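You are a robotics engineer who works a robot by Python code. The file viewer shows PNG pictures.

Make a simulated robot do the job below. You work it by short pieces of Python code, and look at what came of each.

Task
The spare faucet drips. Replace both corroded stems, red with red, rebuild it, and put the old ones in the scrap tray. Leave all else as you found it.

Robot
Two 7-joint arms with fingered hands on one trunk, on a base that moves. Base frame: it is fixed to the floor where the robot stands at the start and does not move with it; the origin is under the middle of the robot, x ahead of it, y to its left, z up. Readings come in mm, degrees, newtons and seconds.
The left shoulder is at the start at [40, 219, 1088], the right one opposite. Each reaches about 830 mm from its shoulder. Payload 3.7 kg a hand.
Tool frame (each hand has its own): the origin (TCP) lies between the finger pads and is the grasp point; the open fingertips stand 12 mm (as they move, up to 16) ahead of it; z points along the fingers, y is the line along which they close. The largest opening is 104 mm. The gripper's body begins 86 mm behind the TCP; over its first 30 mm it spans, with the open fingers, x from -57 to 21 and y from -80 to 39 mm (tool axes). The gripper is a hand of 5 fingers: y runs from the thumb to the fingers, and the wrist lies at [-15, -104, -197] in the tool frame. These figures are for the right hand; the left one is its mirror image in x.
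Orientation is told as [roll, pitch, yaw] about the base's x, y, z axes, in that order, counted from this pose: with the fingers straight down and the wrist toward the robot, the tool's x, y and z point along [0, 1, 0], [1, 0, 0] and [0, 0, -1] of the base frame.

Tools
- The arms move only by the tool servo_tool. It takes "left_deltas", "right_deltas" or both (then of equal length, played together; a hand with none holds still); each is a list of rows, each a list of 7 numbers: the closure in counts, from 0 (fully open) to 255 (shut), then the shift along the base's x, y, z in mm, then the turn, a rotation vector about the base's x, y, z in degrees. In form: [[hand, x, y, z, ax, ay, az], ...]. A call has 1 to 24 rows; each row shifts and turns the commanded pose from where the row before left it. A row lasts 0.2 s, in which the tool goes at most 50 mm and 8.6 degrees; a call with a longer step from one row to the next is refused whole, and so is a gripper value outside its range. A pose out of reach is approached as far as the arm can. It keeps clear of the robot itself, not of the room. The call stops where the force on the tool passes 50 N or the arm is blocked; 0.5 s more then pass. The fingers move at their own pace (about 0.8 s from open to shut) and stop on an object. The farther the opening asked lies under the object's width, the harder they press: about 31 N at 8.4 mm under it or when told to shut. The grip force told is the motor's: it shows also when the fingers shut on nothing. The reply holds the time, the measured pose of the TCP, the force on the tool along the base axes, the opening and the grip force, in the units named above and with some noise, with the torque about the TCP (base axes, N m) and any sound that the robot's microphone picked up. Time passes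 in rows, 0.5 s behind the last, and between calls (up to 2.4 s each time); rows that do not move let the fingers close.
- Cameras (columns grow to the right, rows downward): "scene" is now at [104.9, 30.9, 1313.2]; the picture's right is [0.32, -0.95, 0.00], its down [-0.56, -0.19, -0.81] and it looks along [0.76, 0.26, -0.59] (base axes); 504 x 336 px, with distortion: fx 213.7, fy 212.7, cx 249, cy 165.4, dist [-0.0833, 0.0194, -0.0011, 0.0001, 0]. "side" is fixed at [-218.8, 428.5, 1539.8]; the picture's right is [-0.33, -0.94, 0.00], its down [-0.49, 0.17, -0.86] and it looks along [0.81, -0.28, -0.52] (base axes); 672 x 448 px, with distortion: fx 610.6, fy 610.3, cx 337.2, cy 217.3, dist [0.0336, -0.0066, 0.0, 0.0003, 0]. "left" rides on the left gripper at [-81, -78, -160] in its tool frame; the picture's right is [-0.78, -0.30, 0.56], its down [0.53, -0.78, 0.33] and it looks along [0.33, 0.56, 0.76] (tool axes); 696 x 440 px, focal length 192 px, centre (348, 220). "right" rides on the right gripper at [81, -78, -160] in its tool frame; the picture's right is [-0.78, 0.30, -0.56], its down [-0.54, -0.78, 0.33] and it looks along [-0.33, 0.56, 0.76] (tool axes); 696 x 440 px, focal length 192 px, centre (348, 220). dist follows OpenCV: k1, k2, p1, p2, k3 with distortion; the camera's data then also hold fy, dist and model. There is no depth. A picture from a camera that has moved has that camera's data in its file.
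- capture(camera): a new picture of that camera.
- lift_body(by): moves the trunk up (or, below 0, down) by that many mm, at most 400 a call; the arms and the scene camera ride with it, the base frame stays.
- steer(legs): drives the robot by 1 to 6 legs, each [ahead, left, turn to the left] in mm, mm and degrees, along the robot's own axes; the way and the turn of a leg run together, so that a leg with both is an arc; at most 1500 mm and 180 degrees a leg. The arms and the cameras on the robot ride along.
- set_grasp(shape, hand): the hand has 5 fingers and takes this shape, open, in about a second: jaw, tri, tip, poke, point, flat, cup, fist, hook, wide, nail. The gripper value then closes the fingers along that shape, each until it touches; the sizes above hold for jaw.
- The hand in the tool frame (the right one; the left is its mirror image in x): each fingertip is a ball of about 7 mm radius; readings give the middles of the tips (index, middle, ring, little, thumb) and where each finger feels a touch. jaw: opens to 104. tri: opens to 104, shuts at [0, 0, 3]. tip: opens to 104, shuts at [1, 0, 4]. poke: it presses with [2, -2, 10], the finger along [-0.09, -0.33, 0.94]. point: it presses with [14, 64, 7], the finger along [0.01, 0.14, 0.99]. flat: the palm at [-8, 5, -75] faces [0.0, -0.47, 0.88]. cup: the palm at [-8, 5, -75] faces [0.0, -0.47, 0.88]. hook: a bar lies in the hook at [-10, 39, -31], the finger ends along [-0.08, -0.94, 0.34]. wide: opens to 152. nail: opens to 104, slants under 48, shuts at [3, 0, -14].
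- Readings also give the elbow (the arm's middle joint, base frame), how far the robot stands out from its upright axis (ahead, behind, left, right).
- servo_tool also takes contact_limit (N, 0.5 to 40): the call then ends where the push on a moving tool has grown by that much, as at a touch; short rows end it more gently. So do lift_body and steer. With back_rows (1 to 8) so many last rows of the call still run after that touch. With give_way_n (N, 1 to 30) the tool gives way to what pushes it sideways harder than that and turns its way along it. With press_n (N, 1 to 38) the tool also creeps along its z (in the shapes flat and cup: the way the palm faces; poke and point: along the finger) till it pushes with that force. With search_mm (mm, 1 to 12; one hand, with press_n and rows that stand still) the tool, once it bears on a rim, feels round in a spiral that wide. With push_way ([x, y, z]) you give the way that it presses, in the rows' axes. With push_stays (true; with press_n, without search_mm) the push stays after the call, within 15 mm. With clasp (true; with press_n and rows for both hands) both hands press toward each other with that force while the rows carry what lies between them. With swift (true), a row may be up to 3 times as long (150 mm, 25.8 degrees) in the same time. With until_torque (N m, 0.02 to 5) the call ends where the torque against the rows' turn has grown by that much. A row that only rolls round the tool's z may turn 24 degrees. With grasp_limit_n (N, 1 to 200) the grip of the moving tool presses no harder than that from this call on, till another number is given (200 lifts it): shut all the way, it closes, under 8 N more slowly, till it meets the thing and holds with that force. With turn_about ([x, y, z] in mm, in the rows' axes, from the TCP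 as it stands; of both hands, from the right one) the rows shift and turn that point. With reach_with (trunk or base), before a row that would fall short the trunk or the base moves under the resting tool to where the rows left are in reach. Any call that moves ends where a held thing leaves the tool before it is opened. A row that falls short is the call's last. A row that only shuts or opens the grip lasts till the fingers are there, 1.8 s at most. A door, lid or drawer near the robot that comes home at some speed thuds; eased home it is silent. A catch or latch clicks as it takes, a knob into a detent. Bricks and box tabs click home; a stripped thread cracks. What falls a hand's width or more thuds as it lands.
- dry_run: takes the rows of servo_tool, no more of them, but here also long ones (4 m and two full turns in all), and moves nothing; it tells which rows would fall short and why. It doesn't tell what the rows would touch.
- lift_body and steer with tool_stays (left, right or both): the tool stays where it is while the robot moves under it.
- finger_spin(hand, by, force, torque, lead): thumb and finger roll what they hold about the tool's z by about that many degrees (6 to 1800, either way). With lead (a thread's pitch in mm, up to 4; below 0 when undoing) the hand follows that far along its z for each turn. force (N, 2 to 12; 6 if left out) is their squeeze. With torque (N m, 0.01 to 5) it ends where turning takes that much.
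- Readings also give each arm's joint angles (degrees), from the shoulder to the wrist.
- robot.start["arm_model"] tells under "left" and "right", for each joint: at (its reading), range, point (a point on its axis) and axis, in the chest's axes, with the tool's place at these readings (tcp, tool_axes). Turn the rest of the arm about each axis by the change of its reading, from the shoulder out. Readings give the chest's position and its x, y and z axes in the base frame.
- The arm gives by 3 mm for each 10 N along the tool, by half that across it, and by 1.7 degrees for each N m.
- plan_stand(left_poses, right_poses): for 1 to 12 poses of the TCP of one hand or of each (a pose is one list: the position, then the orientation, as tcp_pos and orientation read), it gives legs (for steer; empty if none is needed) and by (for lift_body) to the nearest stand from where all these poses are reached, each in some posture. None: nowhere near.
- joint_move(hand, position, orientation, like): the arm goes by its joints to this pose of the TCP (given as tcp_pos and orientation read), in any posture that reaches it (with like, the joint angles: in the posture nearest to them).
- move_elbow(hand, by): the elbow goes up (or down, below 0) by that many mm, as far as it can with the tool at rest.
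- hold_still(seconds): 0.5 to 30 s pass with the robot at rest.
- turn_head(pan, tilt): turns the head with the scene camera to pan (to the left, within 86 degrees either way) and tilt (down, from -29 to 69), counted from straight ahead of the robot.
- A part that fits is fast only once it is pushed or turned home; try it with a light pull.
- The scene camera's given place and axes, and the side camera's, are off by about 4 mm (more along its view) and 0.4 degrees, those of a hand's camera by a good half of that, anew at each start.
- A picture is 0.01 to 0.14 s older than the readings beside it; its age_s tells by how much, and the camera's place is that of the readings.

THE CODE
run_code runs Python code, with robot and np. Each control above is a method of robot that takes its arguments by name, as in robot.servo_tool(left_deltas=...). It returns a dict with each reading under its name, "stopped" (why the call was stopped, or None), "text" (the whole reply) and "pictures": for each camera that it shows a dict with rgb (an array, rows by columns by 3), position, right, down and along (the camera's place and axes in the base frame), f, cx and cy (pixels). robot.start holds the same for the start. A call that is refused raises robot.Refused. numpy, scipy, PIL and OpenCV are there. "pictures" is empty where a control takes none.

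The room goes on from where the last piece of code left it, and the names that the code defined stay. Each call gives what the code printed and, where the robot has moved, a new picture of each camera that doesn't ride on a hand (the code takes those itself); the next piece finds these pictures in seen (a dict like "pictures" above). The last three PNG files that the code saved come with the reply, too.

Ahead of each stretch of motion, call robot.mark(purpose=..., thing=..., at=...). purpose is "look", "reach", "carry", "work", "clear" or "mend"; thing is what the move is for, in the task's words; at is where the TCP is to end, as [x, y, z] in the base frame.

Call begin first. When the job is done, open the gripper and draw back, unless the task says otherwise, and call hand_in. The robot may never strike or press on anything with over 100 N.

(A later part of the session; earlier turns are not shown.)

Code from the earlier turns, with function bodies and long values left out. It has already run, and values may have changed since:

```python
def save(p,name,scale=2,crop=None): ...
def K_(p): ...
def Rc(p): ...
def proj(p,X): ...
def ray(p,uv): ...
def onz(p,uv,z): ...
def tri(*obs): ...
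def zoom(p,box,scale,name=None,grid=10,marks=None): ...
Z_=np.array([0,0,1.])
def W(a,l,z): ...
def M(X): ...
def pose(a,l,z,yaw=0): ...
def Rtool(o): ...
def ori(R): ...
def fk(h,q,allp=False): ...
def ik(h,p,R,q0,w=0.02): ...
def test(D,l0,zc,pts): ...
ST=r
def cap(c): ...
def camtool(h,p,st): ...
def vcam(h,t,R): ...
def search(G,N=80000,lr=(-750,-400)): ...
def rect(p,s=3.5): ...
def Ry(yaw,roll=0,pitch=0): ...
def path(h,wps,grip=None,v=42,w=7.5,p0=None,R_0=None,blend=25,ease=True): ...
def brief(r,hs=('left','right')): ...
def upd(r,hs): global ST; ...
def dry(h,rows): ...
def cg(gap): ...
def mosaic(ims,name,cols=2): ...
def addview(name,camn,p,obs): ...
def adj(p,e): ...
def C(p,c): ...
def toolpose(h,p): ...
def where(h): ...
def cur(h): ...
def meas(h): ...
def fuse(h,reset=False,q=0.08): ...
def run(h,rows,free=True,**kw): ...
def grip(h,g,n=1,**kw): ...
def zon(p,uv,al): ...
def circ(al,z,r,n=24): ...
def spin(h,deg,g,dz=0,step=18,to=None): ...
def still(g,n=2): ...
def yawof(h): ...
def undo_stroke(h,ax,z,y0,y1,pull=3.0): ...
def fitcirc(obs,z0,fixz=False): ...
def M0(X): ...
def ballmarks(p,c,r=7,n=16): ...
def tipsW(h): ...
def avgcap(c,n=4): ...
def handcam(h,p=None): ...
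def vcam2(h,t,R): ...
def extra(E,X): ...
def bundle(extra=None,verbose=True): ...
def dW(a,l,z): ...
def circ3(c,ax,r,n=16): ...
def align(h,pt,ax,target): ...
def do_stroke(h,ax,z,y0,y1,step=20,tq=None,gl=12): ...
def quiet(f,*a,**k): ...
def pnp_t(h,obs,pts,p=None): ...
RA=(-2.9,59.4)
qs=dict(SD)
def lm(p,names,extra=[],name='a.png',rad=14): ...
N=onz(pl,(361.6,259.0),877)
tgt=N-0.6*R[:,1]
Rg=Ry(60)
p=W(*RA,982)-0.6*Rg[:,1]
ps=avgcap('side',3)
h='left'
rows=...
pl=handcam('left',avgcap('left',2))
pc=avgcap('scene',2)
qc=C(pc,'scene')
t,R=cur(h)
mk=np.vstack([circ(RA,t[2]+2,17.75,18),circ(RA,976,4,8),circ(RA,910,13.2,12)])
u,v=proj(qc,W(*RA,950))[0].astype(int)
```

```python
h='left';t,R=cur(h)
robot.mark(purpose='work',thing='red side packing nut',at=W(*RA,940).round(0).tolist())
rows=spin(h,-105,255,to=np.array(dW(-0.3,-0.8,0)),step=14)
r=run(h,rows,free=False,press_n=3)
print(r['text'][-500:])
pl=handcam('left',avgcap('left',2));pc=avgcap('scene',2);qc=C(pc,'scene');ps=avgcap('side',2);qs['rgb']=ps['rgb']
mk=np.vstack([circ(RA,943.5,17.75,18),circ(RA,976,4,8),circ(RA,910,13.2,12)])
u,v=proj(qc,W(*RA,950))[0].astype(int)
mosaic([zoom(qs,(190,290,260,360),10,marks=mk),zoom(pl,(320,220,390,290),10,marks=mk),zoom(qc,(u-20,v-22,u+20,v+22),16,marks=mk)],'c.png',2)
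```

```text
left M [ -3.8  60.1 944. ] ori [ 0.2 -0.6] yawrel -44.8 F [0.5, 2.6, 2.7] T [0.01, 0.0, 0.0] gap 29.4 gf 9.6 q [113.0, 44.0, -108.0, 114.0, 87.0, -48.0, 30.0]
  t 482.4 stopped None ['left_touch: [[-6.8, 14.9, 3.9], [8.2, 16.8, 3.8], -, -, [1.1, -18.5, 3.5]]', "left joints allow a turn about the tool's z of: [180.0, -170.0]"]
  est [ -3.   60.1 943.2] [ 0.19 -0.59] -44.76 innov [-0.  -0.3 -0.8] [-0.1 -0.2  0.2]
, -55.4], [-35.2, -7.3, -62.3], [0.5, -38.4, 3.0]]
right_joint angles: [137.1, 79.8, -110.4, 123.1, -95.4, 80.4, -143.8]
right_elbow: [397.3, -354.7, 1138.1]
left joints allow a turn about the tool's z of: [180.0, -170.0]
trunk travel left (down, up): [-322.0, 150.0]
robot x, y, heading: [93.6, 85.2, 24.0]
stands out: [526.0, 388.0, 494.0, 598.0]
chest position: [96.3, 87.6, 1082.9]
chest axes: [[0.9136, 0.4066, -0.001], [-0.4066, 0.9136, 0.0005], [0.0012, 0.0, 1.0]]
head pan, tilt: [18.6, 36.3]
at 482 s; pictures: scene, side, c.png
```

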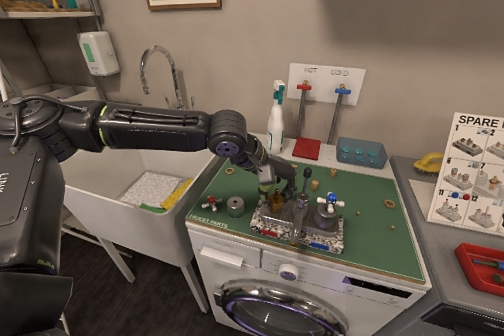

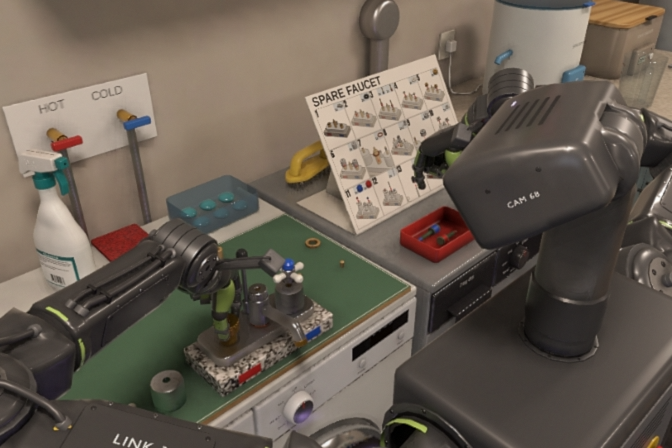

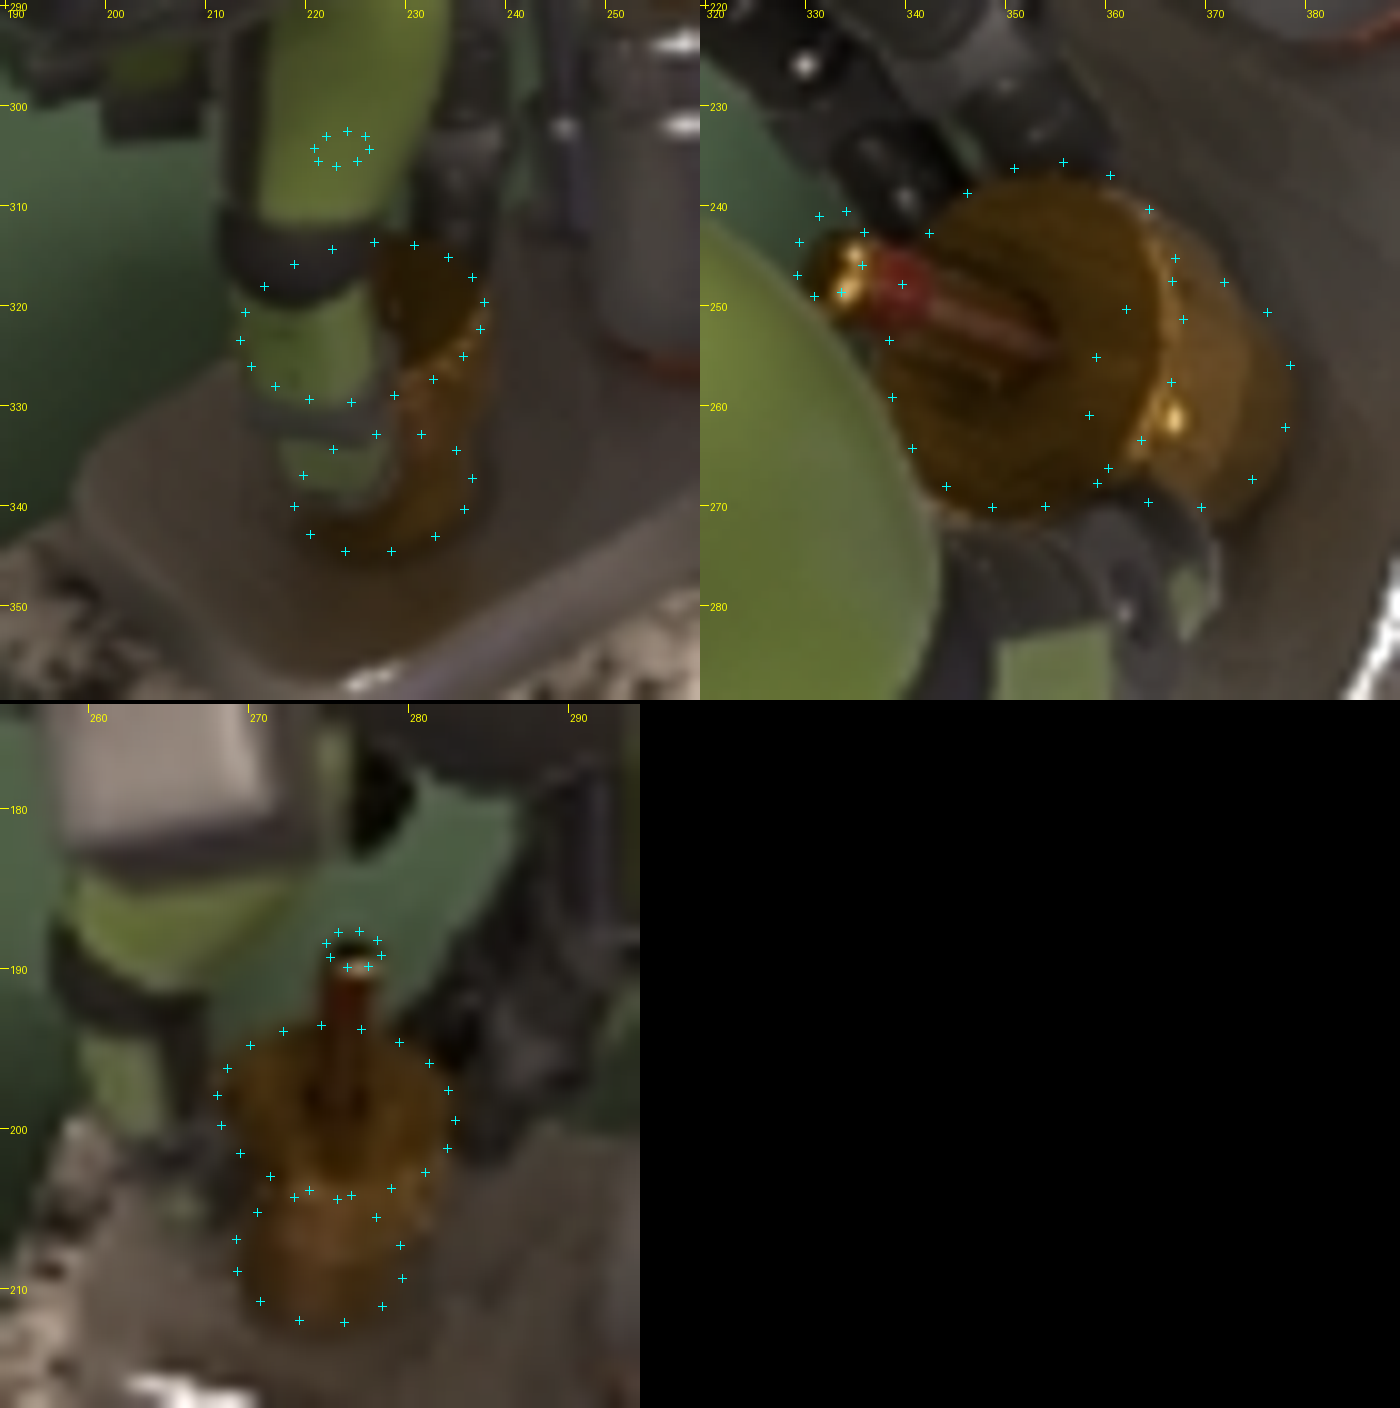

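```python
h='left'
r=run(h,[[255,*dW(0.2,0.3,1.0),0,0,0],[255,0,0,1.0,0,0,0],[255,0,0,0.8,0,0,0],[255,0,0,0,0,0,0],[255,0,0,0,0,0,0]],free=False)
print(ST['left_fingertips'])
```

```text
left M [ -3.5  60.3 944.5] ori [ 0.  -0.2] yawrel -44.6 F [-0.7, -1.9, -2.0] T [0.02, 0.02, 0.0] gap 30.0 gf 9.6 q [113.0, 44.0, -107.0, 113.0, 88.0, -49.0, 29.0]
  t 483.4 stopped None ['left_mean force: [-0.81, -0.98, -1.78]', 'left_touch: [[-7.5, 15.1, 2.7], [7.3, 15.5, 3.5], -, -, [2.1, -19.4, 2.5]]', 'right_mean force: [0.03, -0.29, -0.15]', "left joints allow a turn about the tool's z of: [180.0, -170.0]"]
  cmd [ -2.8  60.4 946. ] meas [ -2.7  60.4 943.9]
[[-9.4, 20.2, 3.0], [9.0, 21.3, 1.8], [25.0, -3.6, -66.3], [37.7, -6.3, -70.7], [-1.1, -23.6, 2.8]]
at 483 s; pictures: scene, side
```

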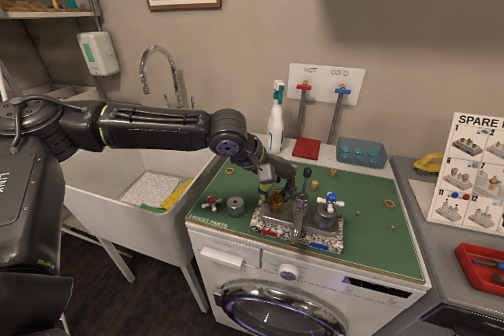

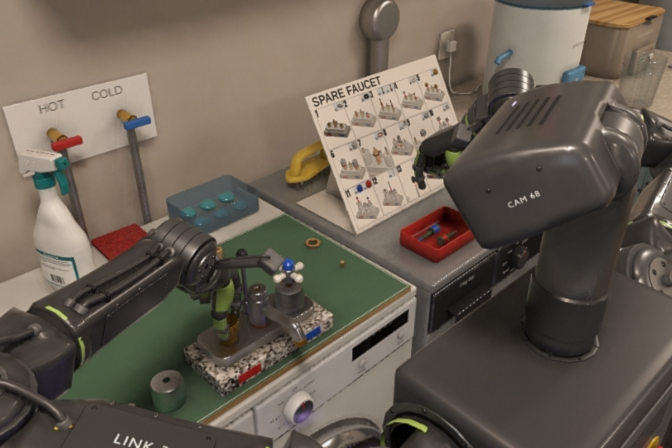

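```python
h='left';tot=105
for i in range(4):
    r=quiet(do_stroke,'left',RA,940.3-0.29*i,60,-45)
    tot+=105
    t,R=meas(h)
    print(i,tot,r['stopped'],M(t),'F',ST['left_force'],'T',ST['left_torque'],'gap',ST['left_finger_gap'],ST.get('left_touch'),[l for l in r['text'].split('\n') if 'sound' in l.lower()])
    if r['stopped']: break
pl=handcam('left',avgcap('left',2));pc=avgcap('scene',2);qc=C(pc,'scene');ps=avgcap('side',2);qs['rgb']=ps['rgb']
mk=np.vstack([circ(RA,943.5,17.75,18),circ(RA,976,4,8),circ(RA,910,13.2,12)])
u,v=proj(qc,W(*RA,950))[0].astype(int)
mosaic([zoom(qs,(190,290,260,360),10,marks=mk),zoom(pl,(320,220,390,290),10,marks=mk),zoom(qc,(u-20,v-22,u+20,v+22),16,marks=mk)],'c.png',2)
```

```text
0 210 None [ -3.9  58.8 939.5] F [-3.7, 1.3, 0.0] T [0.02, 0.04, 0.05] gap 29.5 [[-6.1, 16.5, 4.9], [7.4, 16.9, 3.1], None, None, [-0.1, -17.1, 3.1]] []
1 315 None [ -4.6  58.6 939.9] F [-4.6, -1.0, 0.4] T [0.04, 0.01, 0.03] gap 29.7 [[-5.6, 16.0, 3.3], [8.0, 16.5, 3.4], None, None, [-0.2, -17.1, 2.8]] []
2 420 None [ -3.6  59.6 939.7] F [-4.0, 0.5, -0.4] T [-0.02, 0.01, 0.05] gap 28.8 [[-6.0, 15.8, 4.5], [6.4, 17.1, 3.4], None, None, [-0.9, -16.6, 2.6]] []
3 525 None [ -4.5  59.  940.3] F [-3.4, 0.0, 0.7] T [-0.01, 0.03, 0.06] gap 28.7 [[-6.3, 16.9, 4.4], [7.7, 16.9, 3.3], None, None, [-0.1, -17.6, 2.1]] []
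at 506 s; pictures: scene, side, c.png
```

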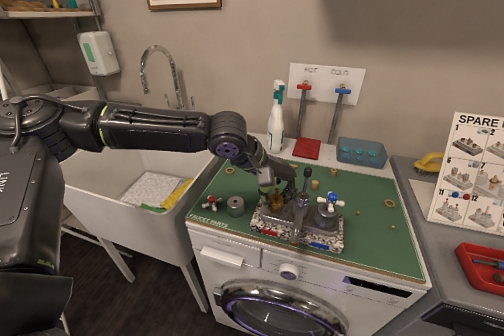

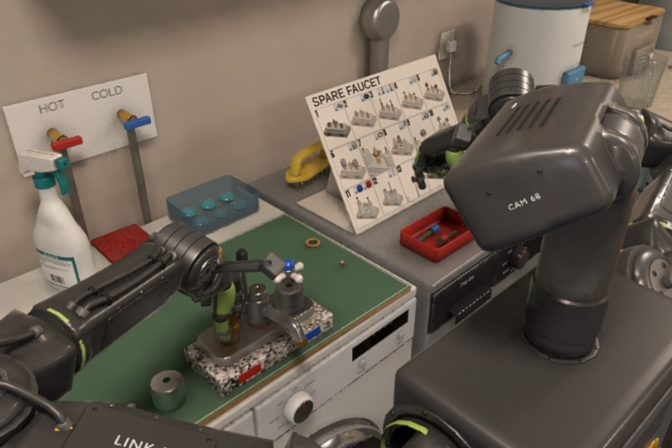

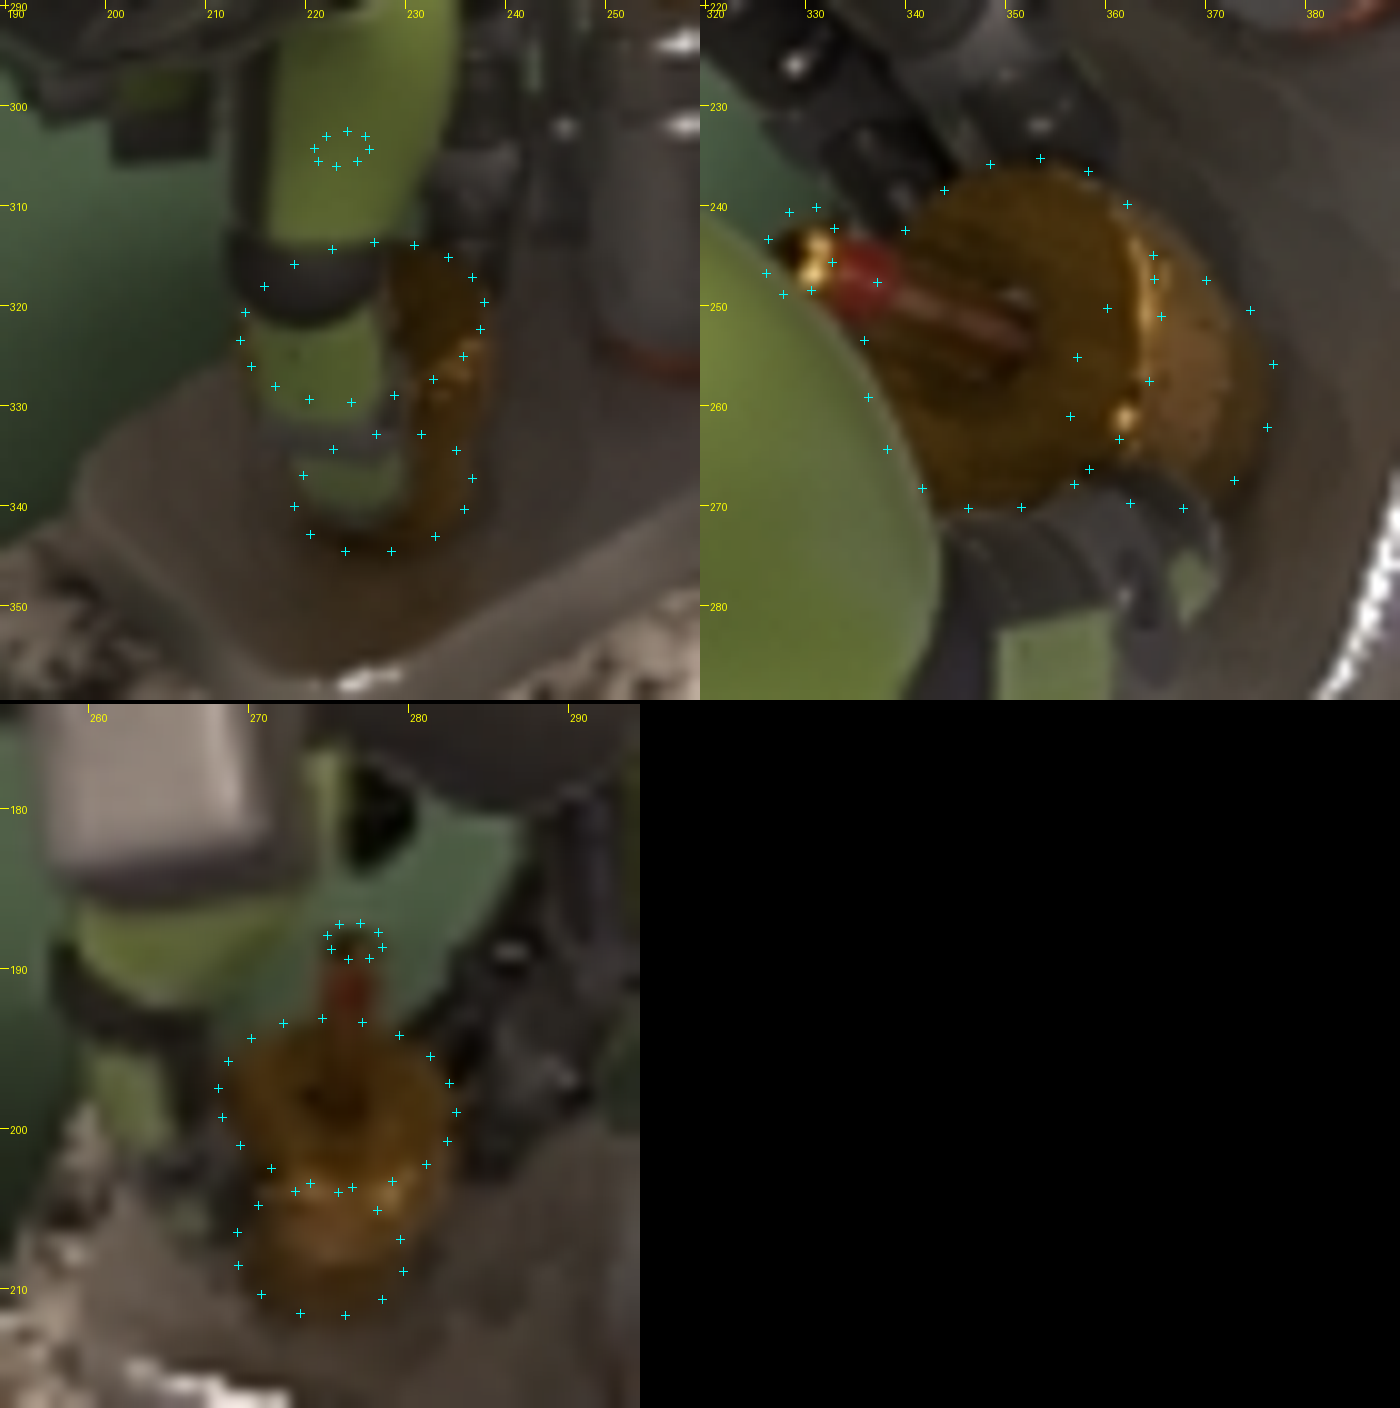

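```python
h='left';AX=(RA[0]-0.8,RA[1]+0.3)
for i in range(4,12):
    tq=None if tot<830 else 0.15
    r=quiet(do_stroke,'left',AX,940.0-0.29*i,60,-45,step=20 if tq is None else 12,tq=tq)
    y=yawof(h);tot+=60-y
    t,R=meas(h)
    print(i,round(tot),r['stopped'],M(t),'F',ST['left_force'],'T',ST['left_torque'],'gap',ST['left_finger_gap'],ST.get('left_touch'),[l for l in r['text'].split('\n') if 'sound' in l.lower()])
    if r['stopped'] or ST['left_torque'][2]>0.13: break
pl=handcam('left',avgcap('left',2));pc=avgcap('scene',2);qc=C(pc,'scene');ps=avgcap('side',2);qs['rgb']=ps['rgb']
mk=np.vstack([circ(RA,940.5,17.75,18),circ(RA,976,4,8),circ(RA,910,13.2,12)])
u,v=proj(qc,W(*RA,950))[0].astype(int)
mosaic([zoom(qs,(190,290,260,360),10,marks=mk),zoom(pl,(320,220,390,290),10,marks=mk),zoom(qc,(u-20,v-22,u+20,v+22),16,marks=mk)],'c.png',2)
```

```text
4 630 None [ -3.6  59.6 939.4] F [-2.2, 3.8, 0.5] T [0.02, 0.06, 0.05] gap 27.7 [[-7.4, 16.2, 2.4], [6.9, 17.2, 4.2], None, None, [0.6, -17.0, 3.4]] []
5 735 None [ -3.8  59.5 939.3] F [-4.8, 2.7, 0.9] T [0.01, 0.03, 0.0] gap 29.5 [[-7.0, 16.2, 4.5], [6.6, 16.2, 3.1], None, None, [0.2, -16.5, 3.2]] []
6 840 None [ -3.5  59.5 939.2] F [-1.7, 2.3, -0.5] T [0.0, 0.0, 0.02] gap 28.7 [[-7.3, 16.1, 2.7], [7.4, 17.3, 3.8], None, None, [0.5, -17.1, 3.0]] []
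7 945 None [ -3.2  59.7 939. ] F [0.1, 3.1, 0.8] T [0.01, -0.02, 0.05] gap 27.0 [[-6.1, 17.2, 4.1], [7.1, 16.0, 3.2], None, None, [-0.7, -18.4, 2.9]] []
8 1050 None [ -3.5  59.5 938.9] F [0.1, 3.4, -0.8] T [0.01, -0.01, 0.01] gap 27.0 [[-7.1, 14.9, 4.1], [8.4, 16.1, 3.8], None, None, [0.0, -18.0, 3.4]] []
9 1139 stopped in row 9 (left hand): the torque grew by the amount asked; the commanded pose is now the measured one [ -2.9  59.2 939.2] F [-0.8, 0.6, -0.4] T [0.01, -0.03, 0.16] gap 28.6 [[-6.3, 16.5, 3.4], [6.5, 16.8, 3.5], None, None, [-0.5, -18.3, 0.9]] []
at 542 s; pictures: scene, side, c.png
```

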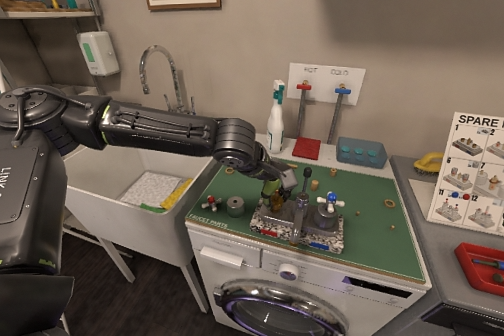

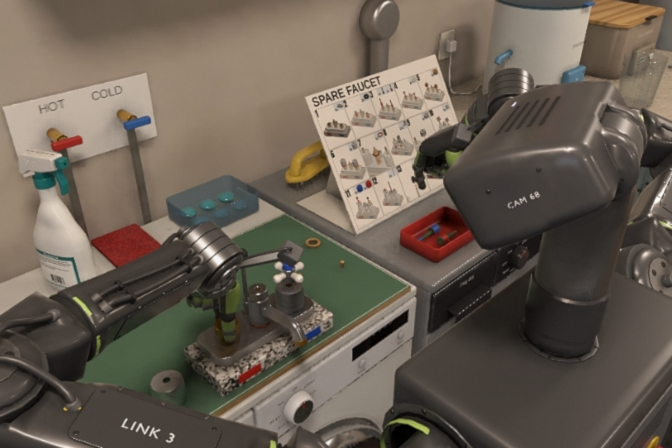

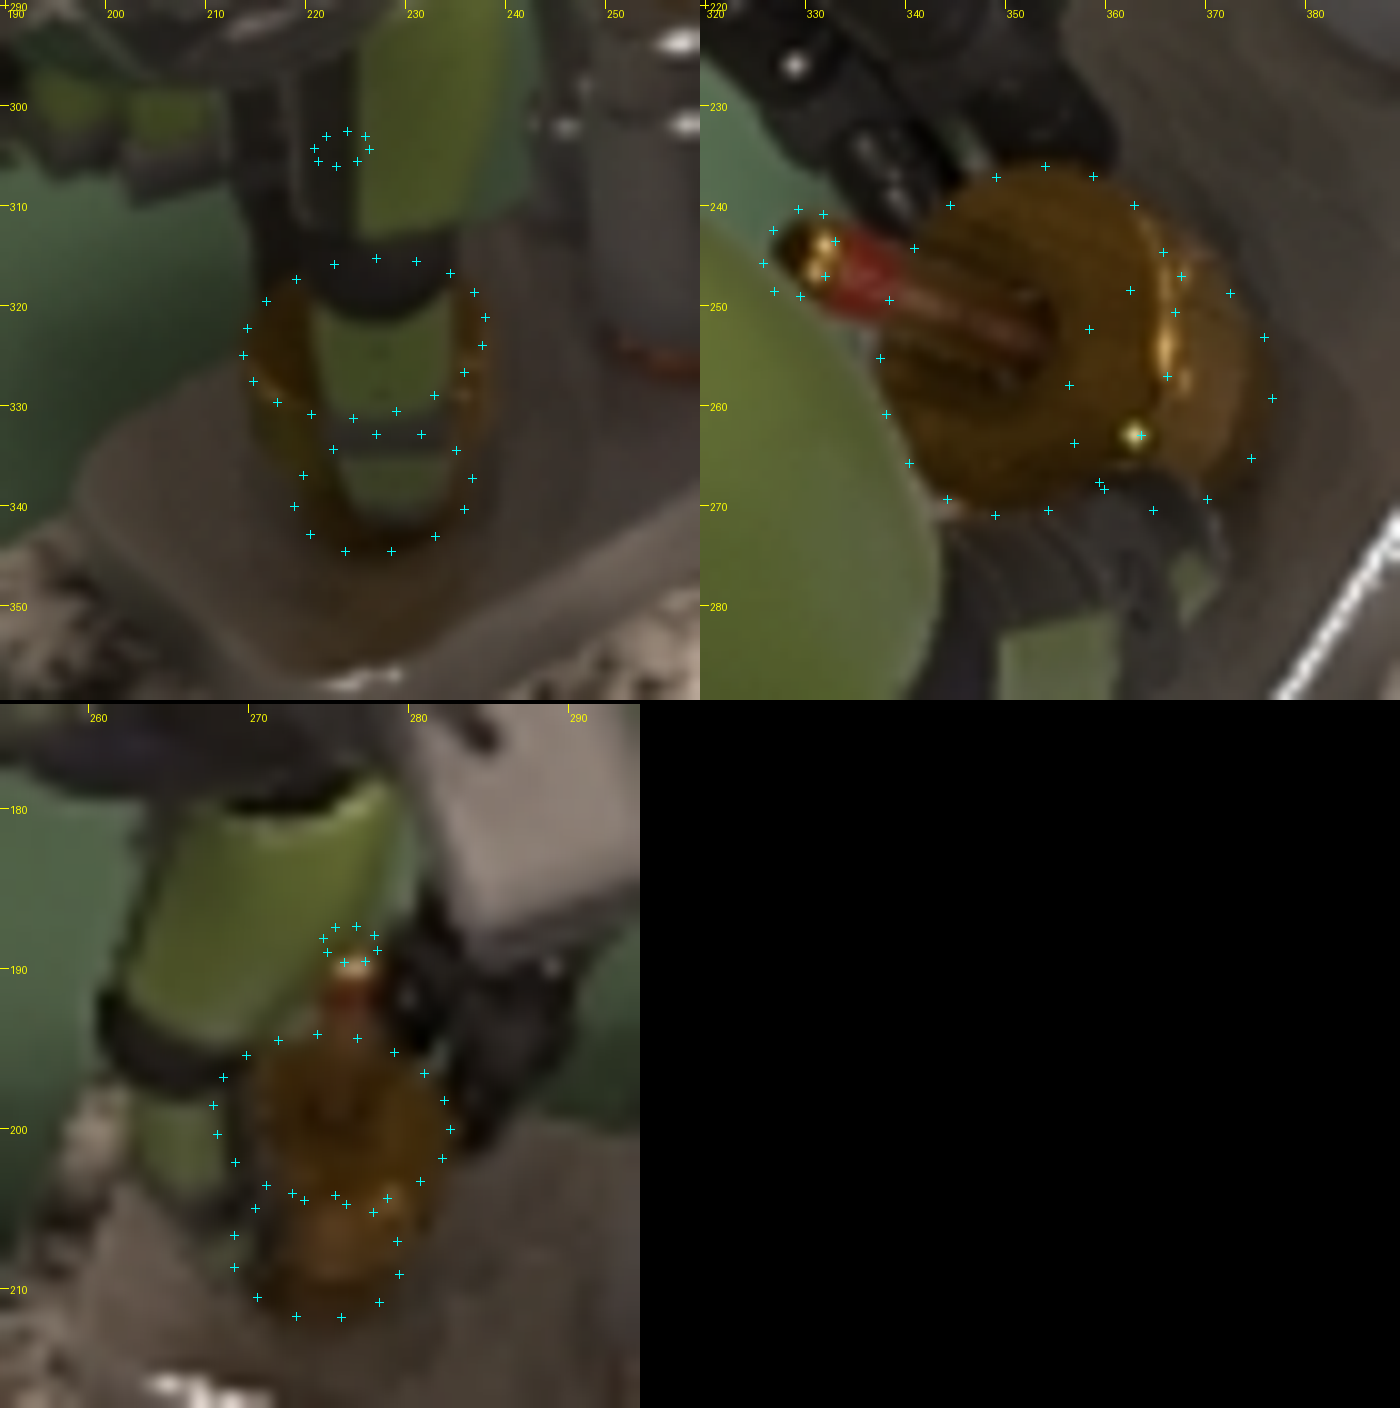

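```python
h='left'
r=run(h,[[255,0,0,0,0,0,-2.0]]*5+still(255,2),free=False,until_torque=0.07)
print(yawof(h),ST['left_torque'],[l for l in r['text'].split('\n') if 'sound' in l.lower()])
```

```text
left M [ -2.8  59.1 939.2] ori [ 0.1 -0.4] yawrel -31.7 F [0.4, 0.5, 0.6] T [0.01, -0.02, 0.24] gap 27.8 gf 12.3 q [115.0, 42.0, -110.0, 117.0, 77.0, -53.0, 51.0]
  t 542.8 stopped stopped in row 3 (left hand): the torque grew by the amount asked; the commanded pose is now the measured one ['left_touch: [[-6.6, 16.0, 3.9], [6.5, 16.9, 3.2], -, -, [-1.2, -16.7, 2.3]]', "left joints allow a turn about the tool's z of: [190.0, -160.0]", 'stopped in row 3 (left hand): the torque grew by the amount asked; the commanded pose is now the measured one']
  est [ -3.   59.9 939.7] [ 0.14 -0.42] -31.72 innov [-0.   0.6  0.5] [0.  0.1 7.2]
-31.722547671638722 [0.01, -0.02, 0.24] []
at 543 s; pictures: scene, side
```

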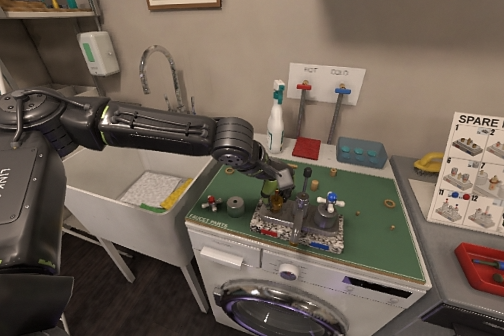

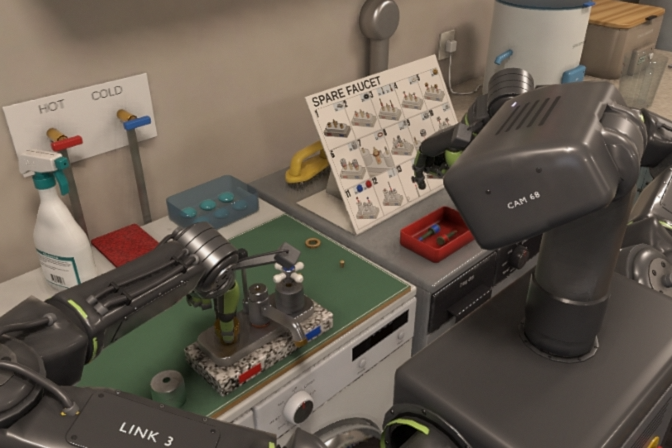

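```python
h='left';t,R=cur(h)
robot.mark(purpose='clear',thing='red side packing nut',at=(t+[0,0,55]).round(0).tolist())
rows=[[cg(38),0,0,0,0,0,0],[cg(44),0,0,0,0,0,0]]
r=run(h,rows,free=False)
hov=W(-2.0,166.4,918)
robot.mark(purpose='reach',thing='red side bell cover',at=W(-2,166.4,882.4).round(0).tolist())
rows=path(h,[(t+[0,0,52],Ry(-27)),(W(-2,90,998),Ry(-20)),(W(-2,160,950),Ry(-10)),(hov,None)],grip=lambda s:cg(min(58,46+24*s)),v=28)
r=run(h,rows+still(cg(58),1))
pl=handcam('left',avgcap('left',3));ps=avgcap('side',3);qs['rgb']=ps['rgb']
mk=np.vstack([circ(RA,940.5,17.75,12),circ(RA,976,4,8)])
mk2=np.vstack([circ((-1.5,166.4),861.5,22.5,18),circ((-1.5,166.4),899,4.5,8)])
mosaic([zoom(qs,(195,285,260,355),10,marks=mk),zoom(pl,(330,220,410,295),9,marks=mk2),zoom(qs,(135,355,205,425),10,marks=mk2)],'c.png',2)
```

```text
left M [ -2.9  59.  939.2] ori [ 0.1 -0.3] yawrel -32.1 F [0.2, 0.4, -0.6] T [0.02, 0.0, 0.03] gap 42.7 gf 0.1 q [115.0, 42.0, -110.0, 117.0, 77.0, -52.0, 51.0]
  t 544.5 stopped None ['left_mean force: [-0.22, 0.25, -0.15]', 'right_mean force: [0.03, -0.1, 0.07]', "left joints allow a turn about the tool's z of: [190.0, -160.0]"]
  cmd [ -3.   59.9 939.7] meas [ -2.8  59.8 939.2]
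left M [ -3.4 165.6 916.6] ori [0.  0.1] yawrel -10.6 F [-0.3, 0.6, 0.0] T [0.04, -0.01, -0.01] gap 57.3 gf 0.1 q [116.0, 56.0, -115.0, 123.0, 67.0, -60.0, 65.0]
  t 546.7 stopped None ["left joints allow a turn about the tool's z of: [210.0, -140.0]"]
  est [ -2.6 166.2 917.5] [0.06 0.06] -10.31 innov [-1.1 -0.4 -0.9] [ 0.1  0.1 -0.6]
at 547 s; pictures: scene, side, c.png
```

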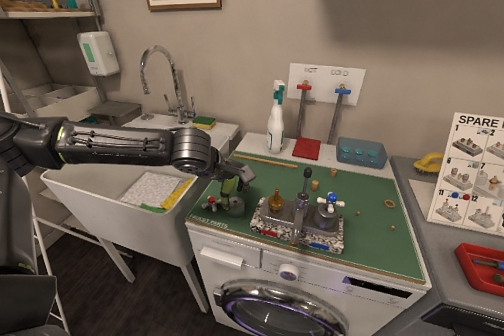

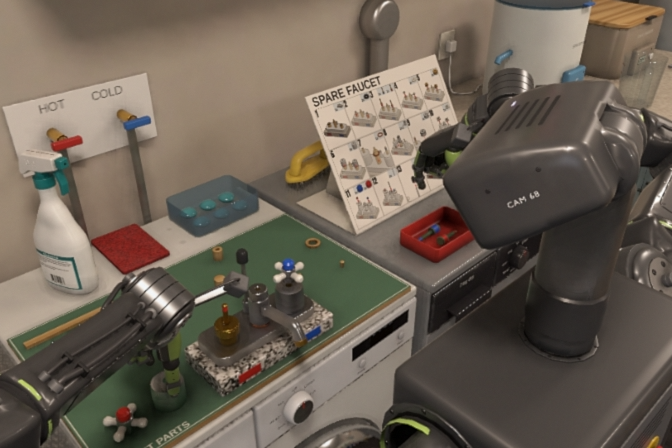

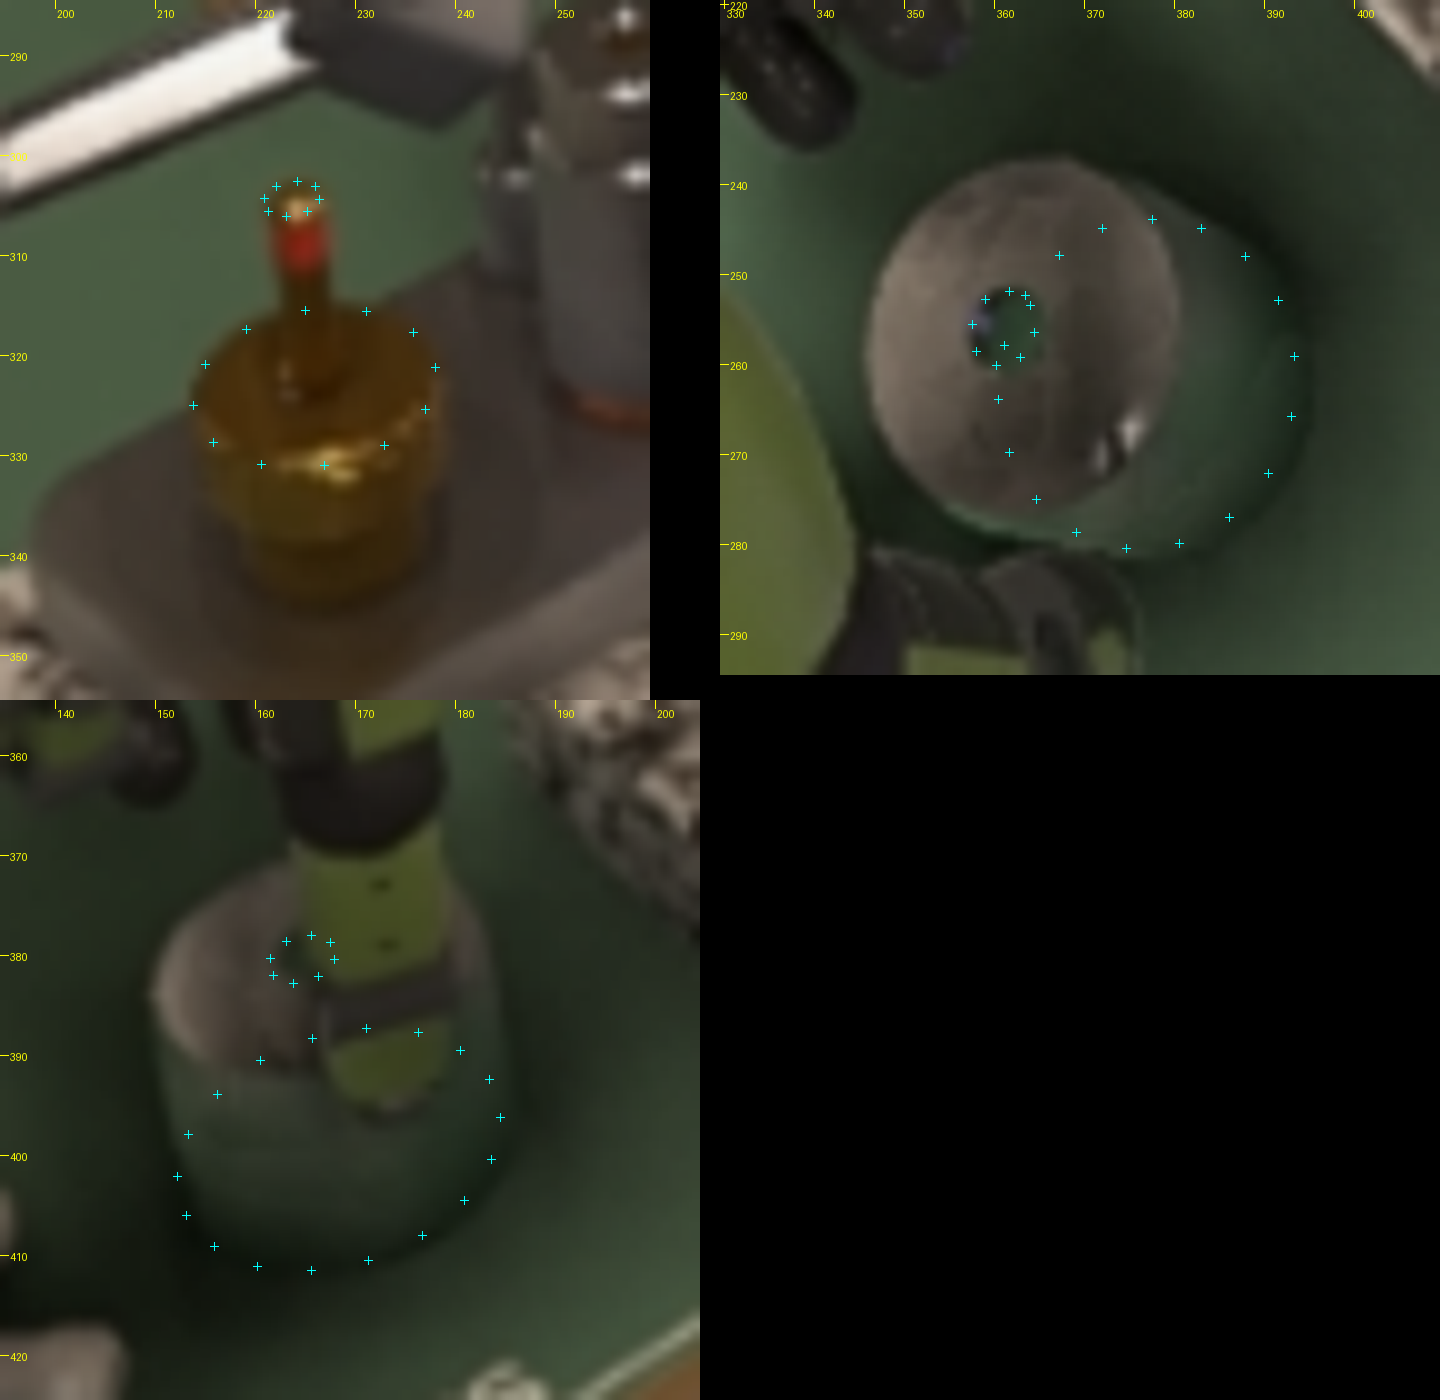

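```python
h='left'
r=run(h,path(h,[(W(-1.9,166.2,882.6),None)],grip=cg(54),v=11),free=False,contact_limit=3)
assert not r['stopped']
r=grip(h,255,2,grasp_limit_n=12)
t,R=cur(h)
robot.mark(purpose='carry',thing='red side bell cover',at=W(*RA,931.5).round(0).tolist())
p=W(*RA,968)-0.5*R[:,1]
rows=path(h,[(t+[0,0,40],None),(W(-2.5,150,975),None),(W(-3,100,1007),None),(p+[0,0,38],None),(p,None)],v=24)
r=run(h,rows+still(255,2))
pl=handcam('left',avgcap('left',3));ps=avgcap('side',3);qs['rgb']=ps['rgb'];pc=avgcap('scene',2);qc=C(pc,'scene')
mk=np.vstack([circ(RA,947,22.5,18),circ(RA,984.5,4.5,8),circ(RA,910,13.2,12)])
u,v=proj(qc,W(*RA,960))[0].astype(int)
mosaic([zoom(qs,(190,280,260,350),10,marks=mk),zoom(pl,(320,215,400,290),9,marks=mk),zoom(qc,(u-20,v-22,u+20,v+22),16,marks=mk)],'c.png',2)
```

```text
left M [-6.000e-01  1.646e+02  8.822e+02] ori [0.1 0.2] yawrel -10.6 F [-0.1, -0.1, 0.6] T [-0.04, 0.03, 0.01] gap 53.5 gf 0.0 q [113.0, 55.0, -118.0, 123.0, 61.0, -57.0, 68.0]
  t 548.5 stopped None ["left joints allow a turn about the tool's z of: [210.0, -120.0]"]
  cmd [ -1.9 166.2 882.6] meas [-5.000e-01  1.660e+02  8.819e+02]
left M [-8.000e-01  1.651e+02  8.820e+02] ori [0.  0.1] yawrel -10.6 F [-1.2, -0.6, 1.9] T [-0.02, -0.02, 0.01] gap 37.4 gf 11.8 q [113.0, 55.0, -118.0, 123.0, 61.0, -57.0, 68.0]
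  t 550.4 stopped None ['left_mean force: [-0.28, 0.07, 0.47]', 'left_touch: [[-8.5, 21.0, 3.7], [7.7, 20.2, 3.5], -, -, [0.1, -23.0, 3.1]]', 'right_mean force: [-0.11, 0.12, -0.01]', "left joints allow a turn about the tool's z of: [210.0, -120.0]"]
  cmd [ -1.9 166.2 882.6] meas [ -0.9 166.2 882.4]
left M [ -2.8  58.2 968. ] ori [-0.2  0.1] yawrel -10.6 F [-0.2, 1.4, -0.5] T [0.02, -0.03, 0.0] gap 35.9 gf 11.8 q [120.0, 36.0, -109.0, 117.0, 75.0, -66.0, 76.0]
  t 553.7 stopped None ['left_mean force: [0.07, 0.04, -0.54]', 'left_touch: [[-8.5, 21.6, 4.3], [7.4, 20.3, 3.5], -, -, [0.1, -23.0, 2.2]]', 'right_mean force: [-0.02, -0.06, 0.1]', "left joints allow a turn about the tool's z of: [210.0, -140.0]"]
  est [ -3.   59.5 967.8] [-0.01  0.04] -10.41 innov [ 0.9  0.1 -0.5] [-0.2 -0.1 -0.2]
at 554 s; pictures: scene, side, c.png
```

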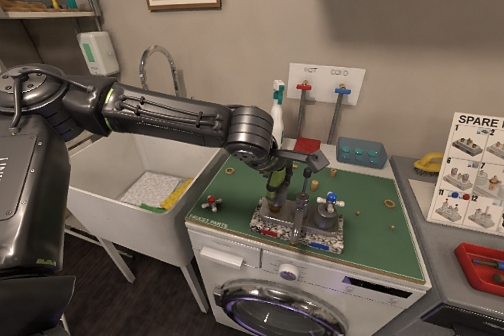

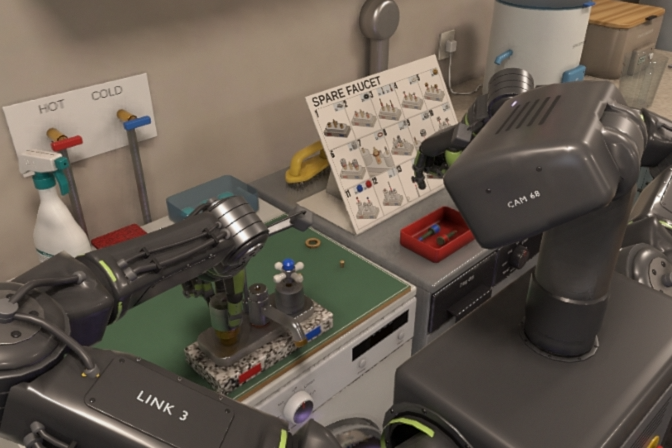

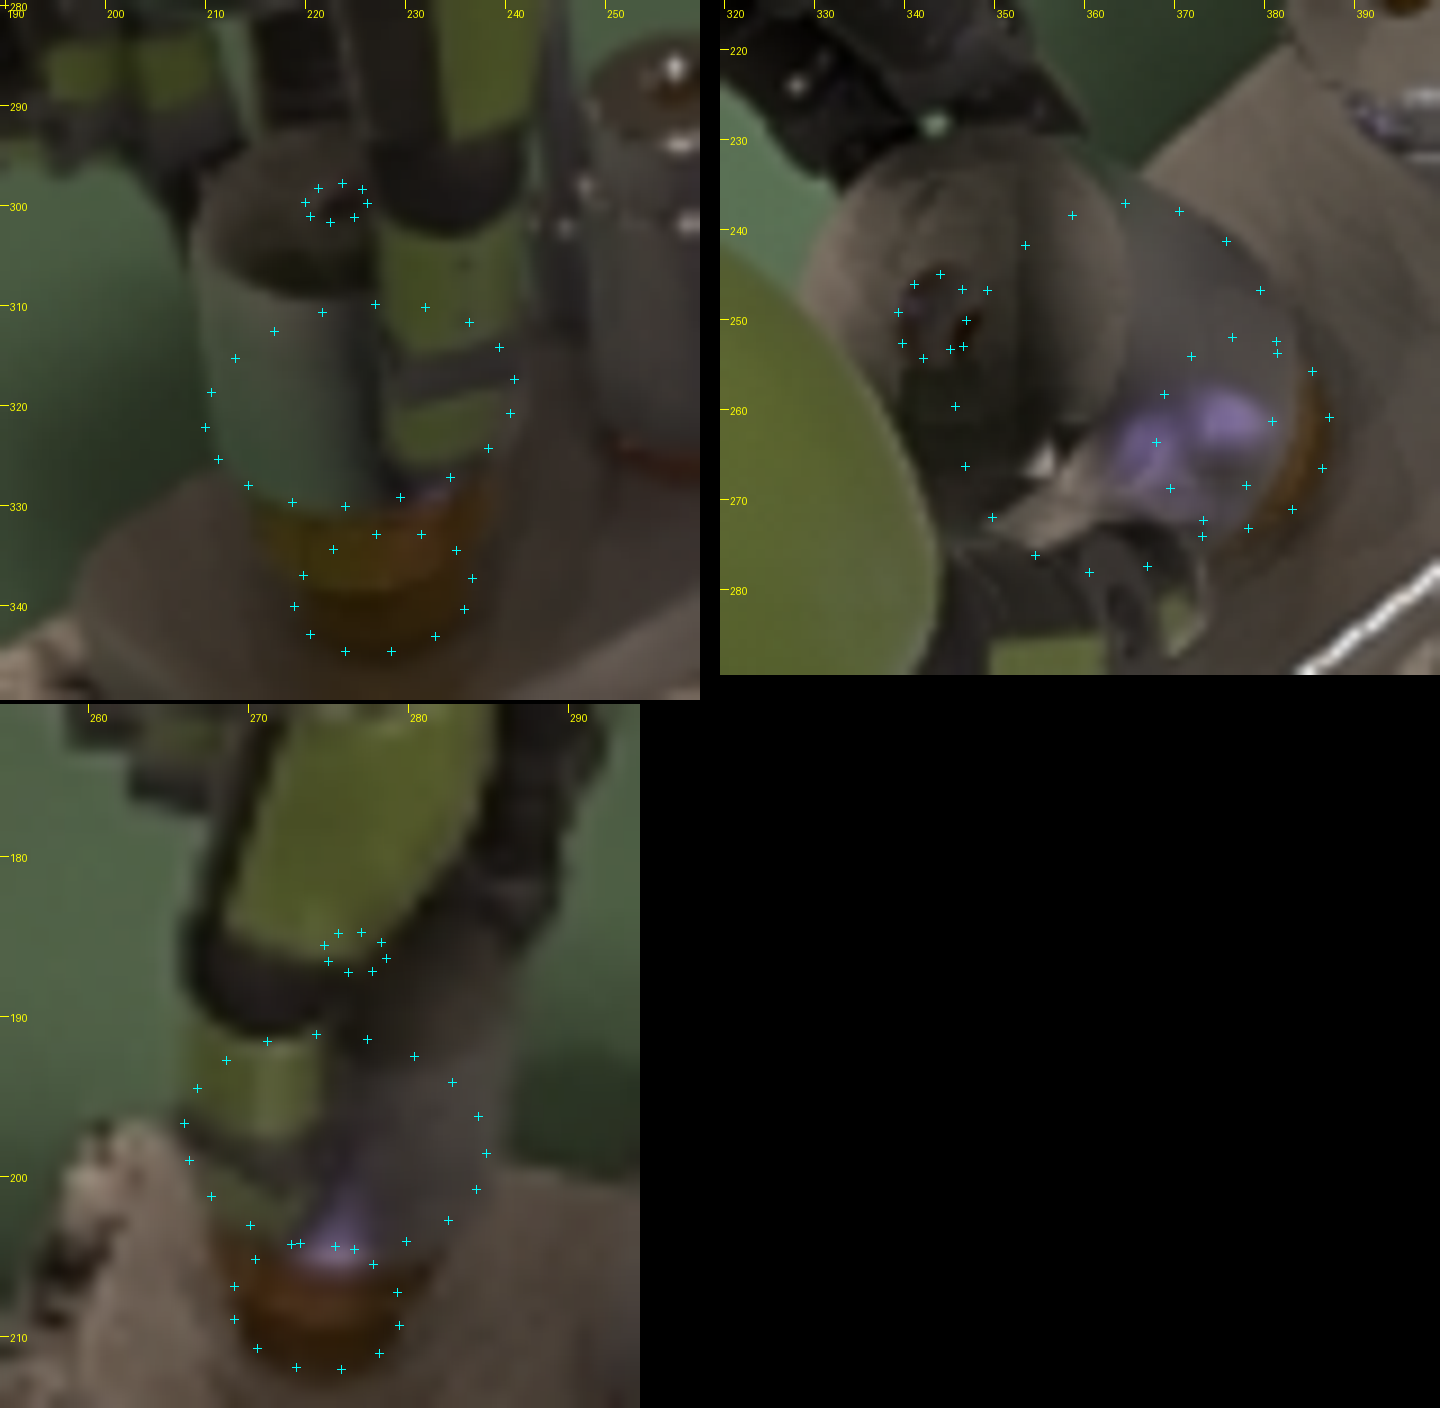

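```python
h='left'
rows=[[255,*dW(0.3,0.8,-2.5),0,0,0],[255,0,0,-2.5,0,0,0]]+[[255,0,0,-1.5,0,0,0]]*5+[[255,0,0,-3.8,0,0,0]]*5+[[255,0,0,-1.2,0,0,0]]*7
r=run(h,rows,free=False,contact_limit=4)
pl=handcam('left',avgcap('left',2));ps=avgcap('side',2);qs['rgb']=ps['rgb'];pc=avgcap('scene',2);qc=C(pc,'scene')
mk=np.vstack([circ(RA,910,22.5,18),circ(RA,976,4,8)])
u,v=proj(qc,W(*RA,940))[0].astype(int)
mosaic([zoom(qs,(190,290,260,360),10,marks=mk),zoom(pl,(315,215,395,290),9,marks=mk),zoom(qc,(u-20,v-22,u+20,v+22),16,marks=mk)],'c.png',2)
```

```text
left M [ -2.5  60.6 931.6] ori [-0.2  0. ] yawrel -10.6 F [-0.4, 1.1, 0.6] T [0.02, -0.04, 0.0] gap 35.9 gf 11.9 q [117.0, 36.0, -112.0, 119.0, 69.0, -64.0, 80.0]
  t 558.2 stopped stopped in row 19 (left hand): the force on the tool changed by as much as was asked; the commanded pose now lies on the row's line, as far along as the tool got ['left_touch: [[-8.4, 21.4, 3.9], [7.3, 19.6, 3.7], -, -, [-1.1, -23.2, 2.4]]', "left joints allow a turn about the tool's z of: [210.0, -140.0]", "stopped in row 19 (left hand): the force on the tool changed by as much as was asked; the commanded pose now lies on the row's line, as far along as the tool got"]
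  est [ -2.7  61.8 931.4] [-0.14 -0.  ] -10.59 innov [0.  1.4 3.5] [-0.1 -0.1 -0.2]
at 558 s; pictures: scene, side, c.png
```

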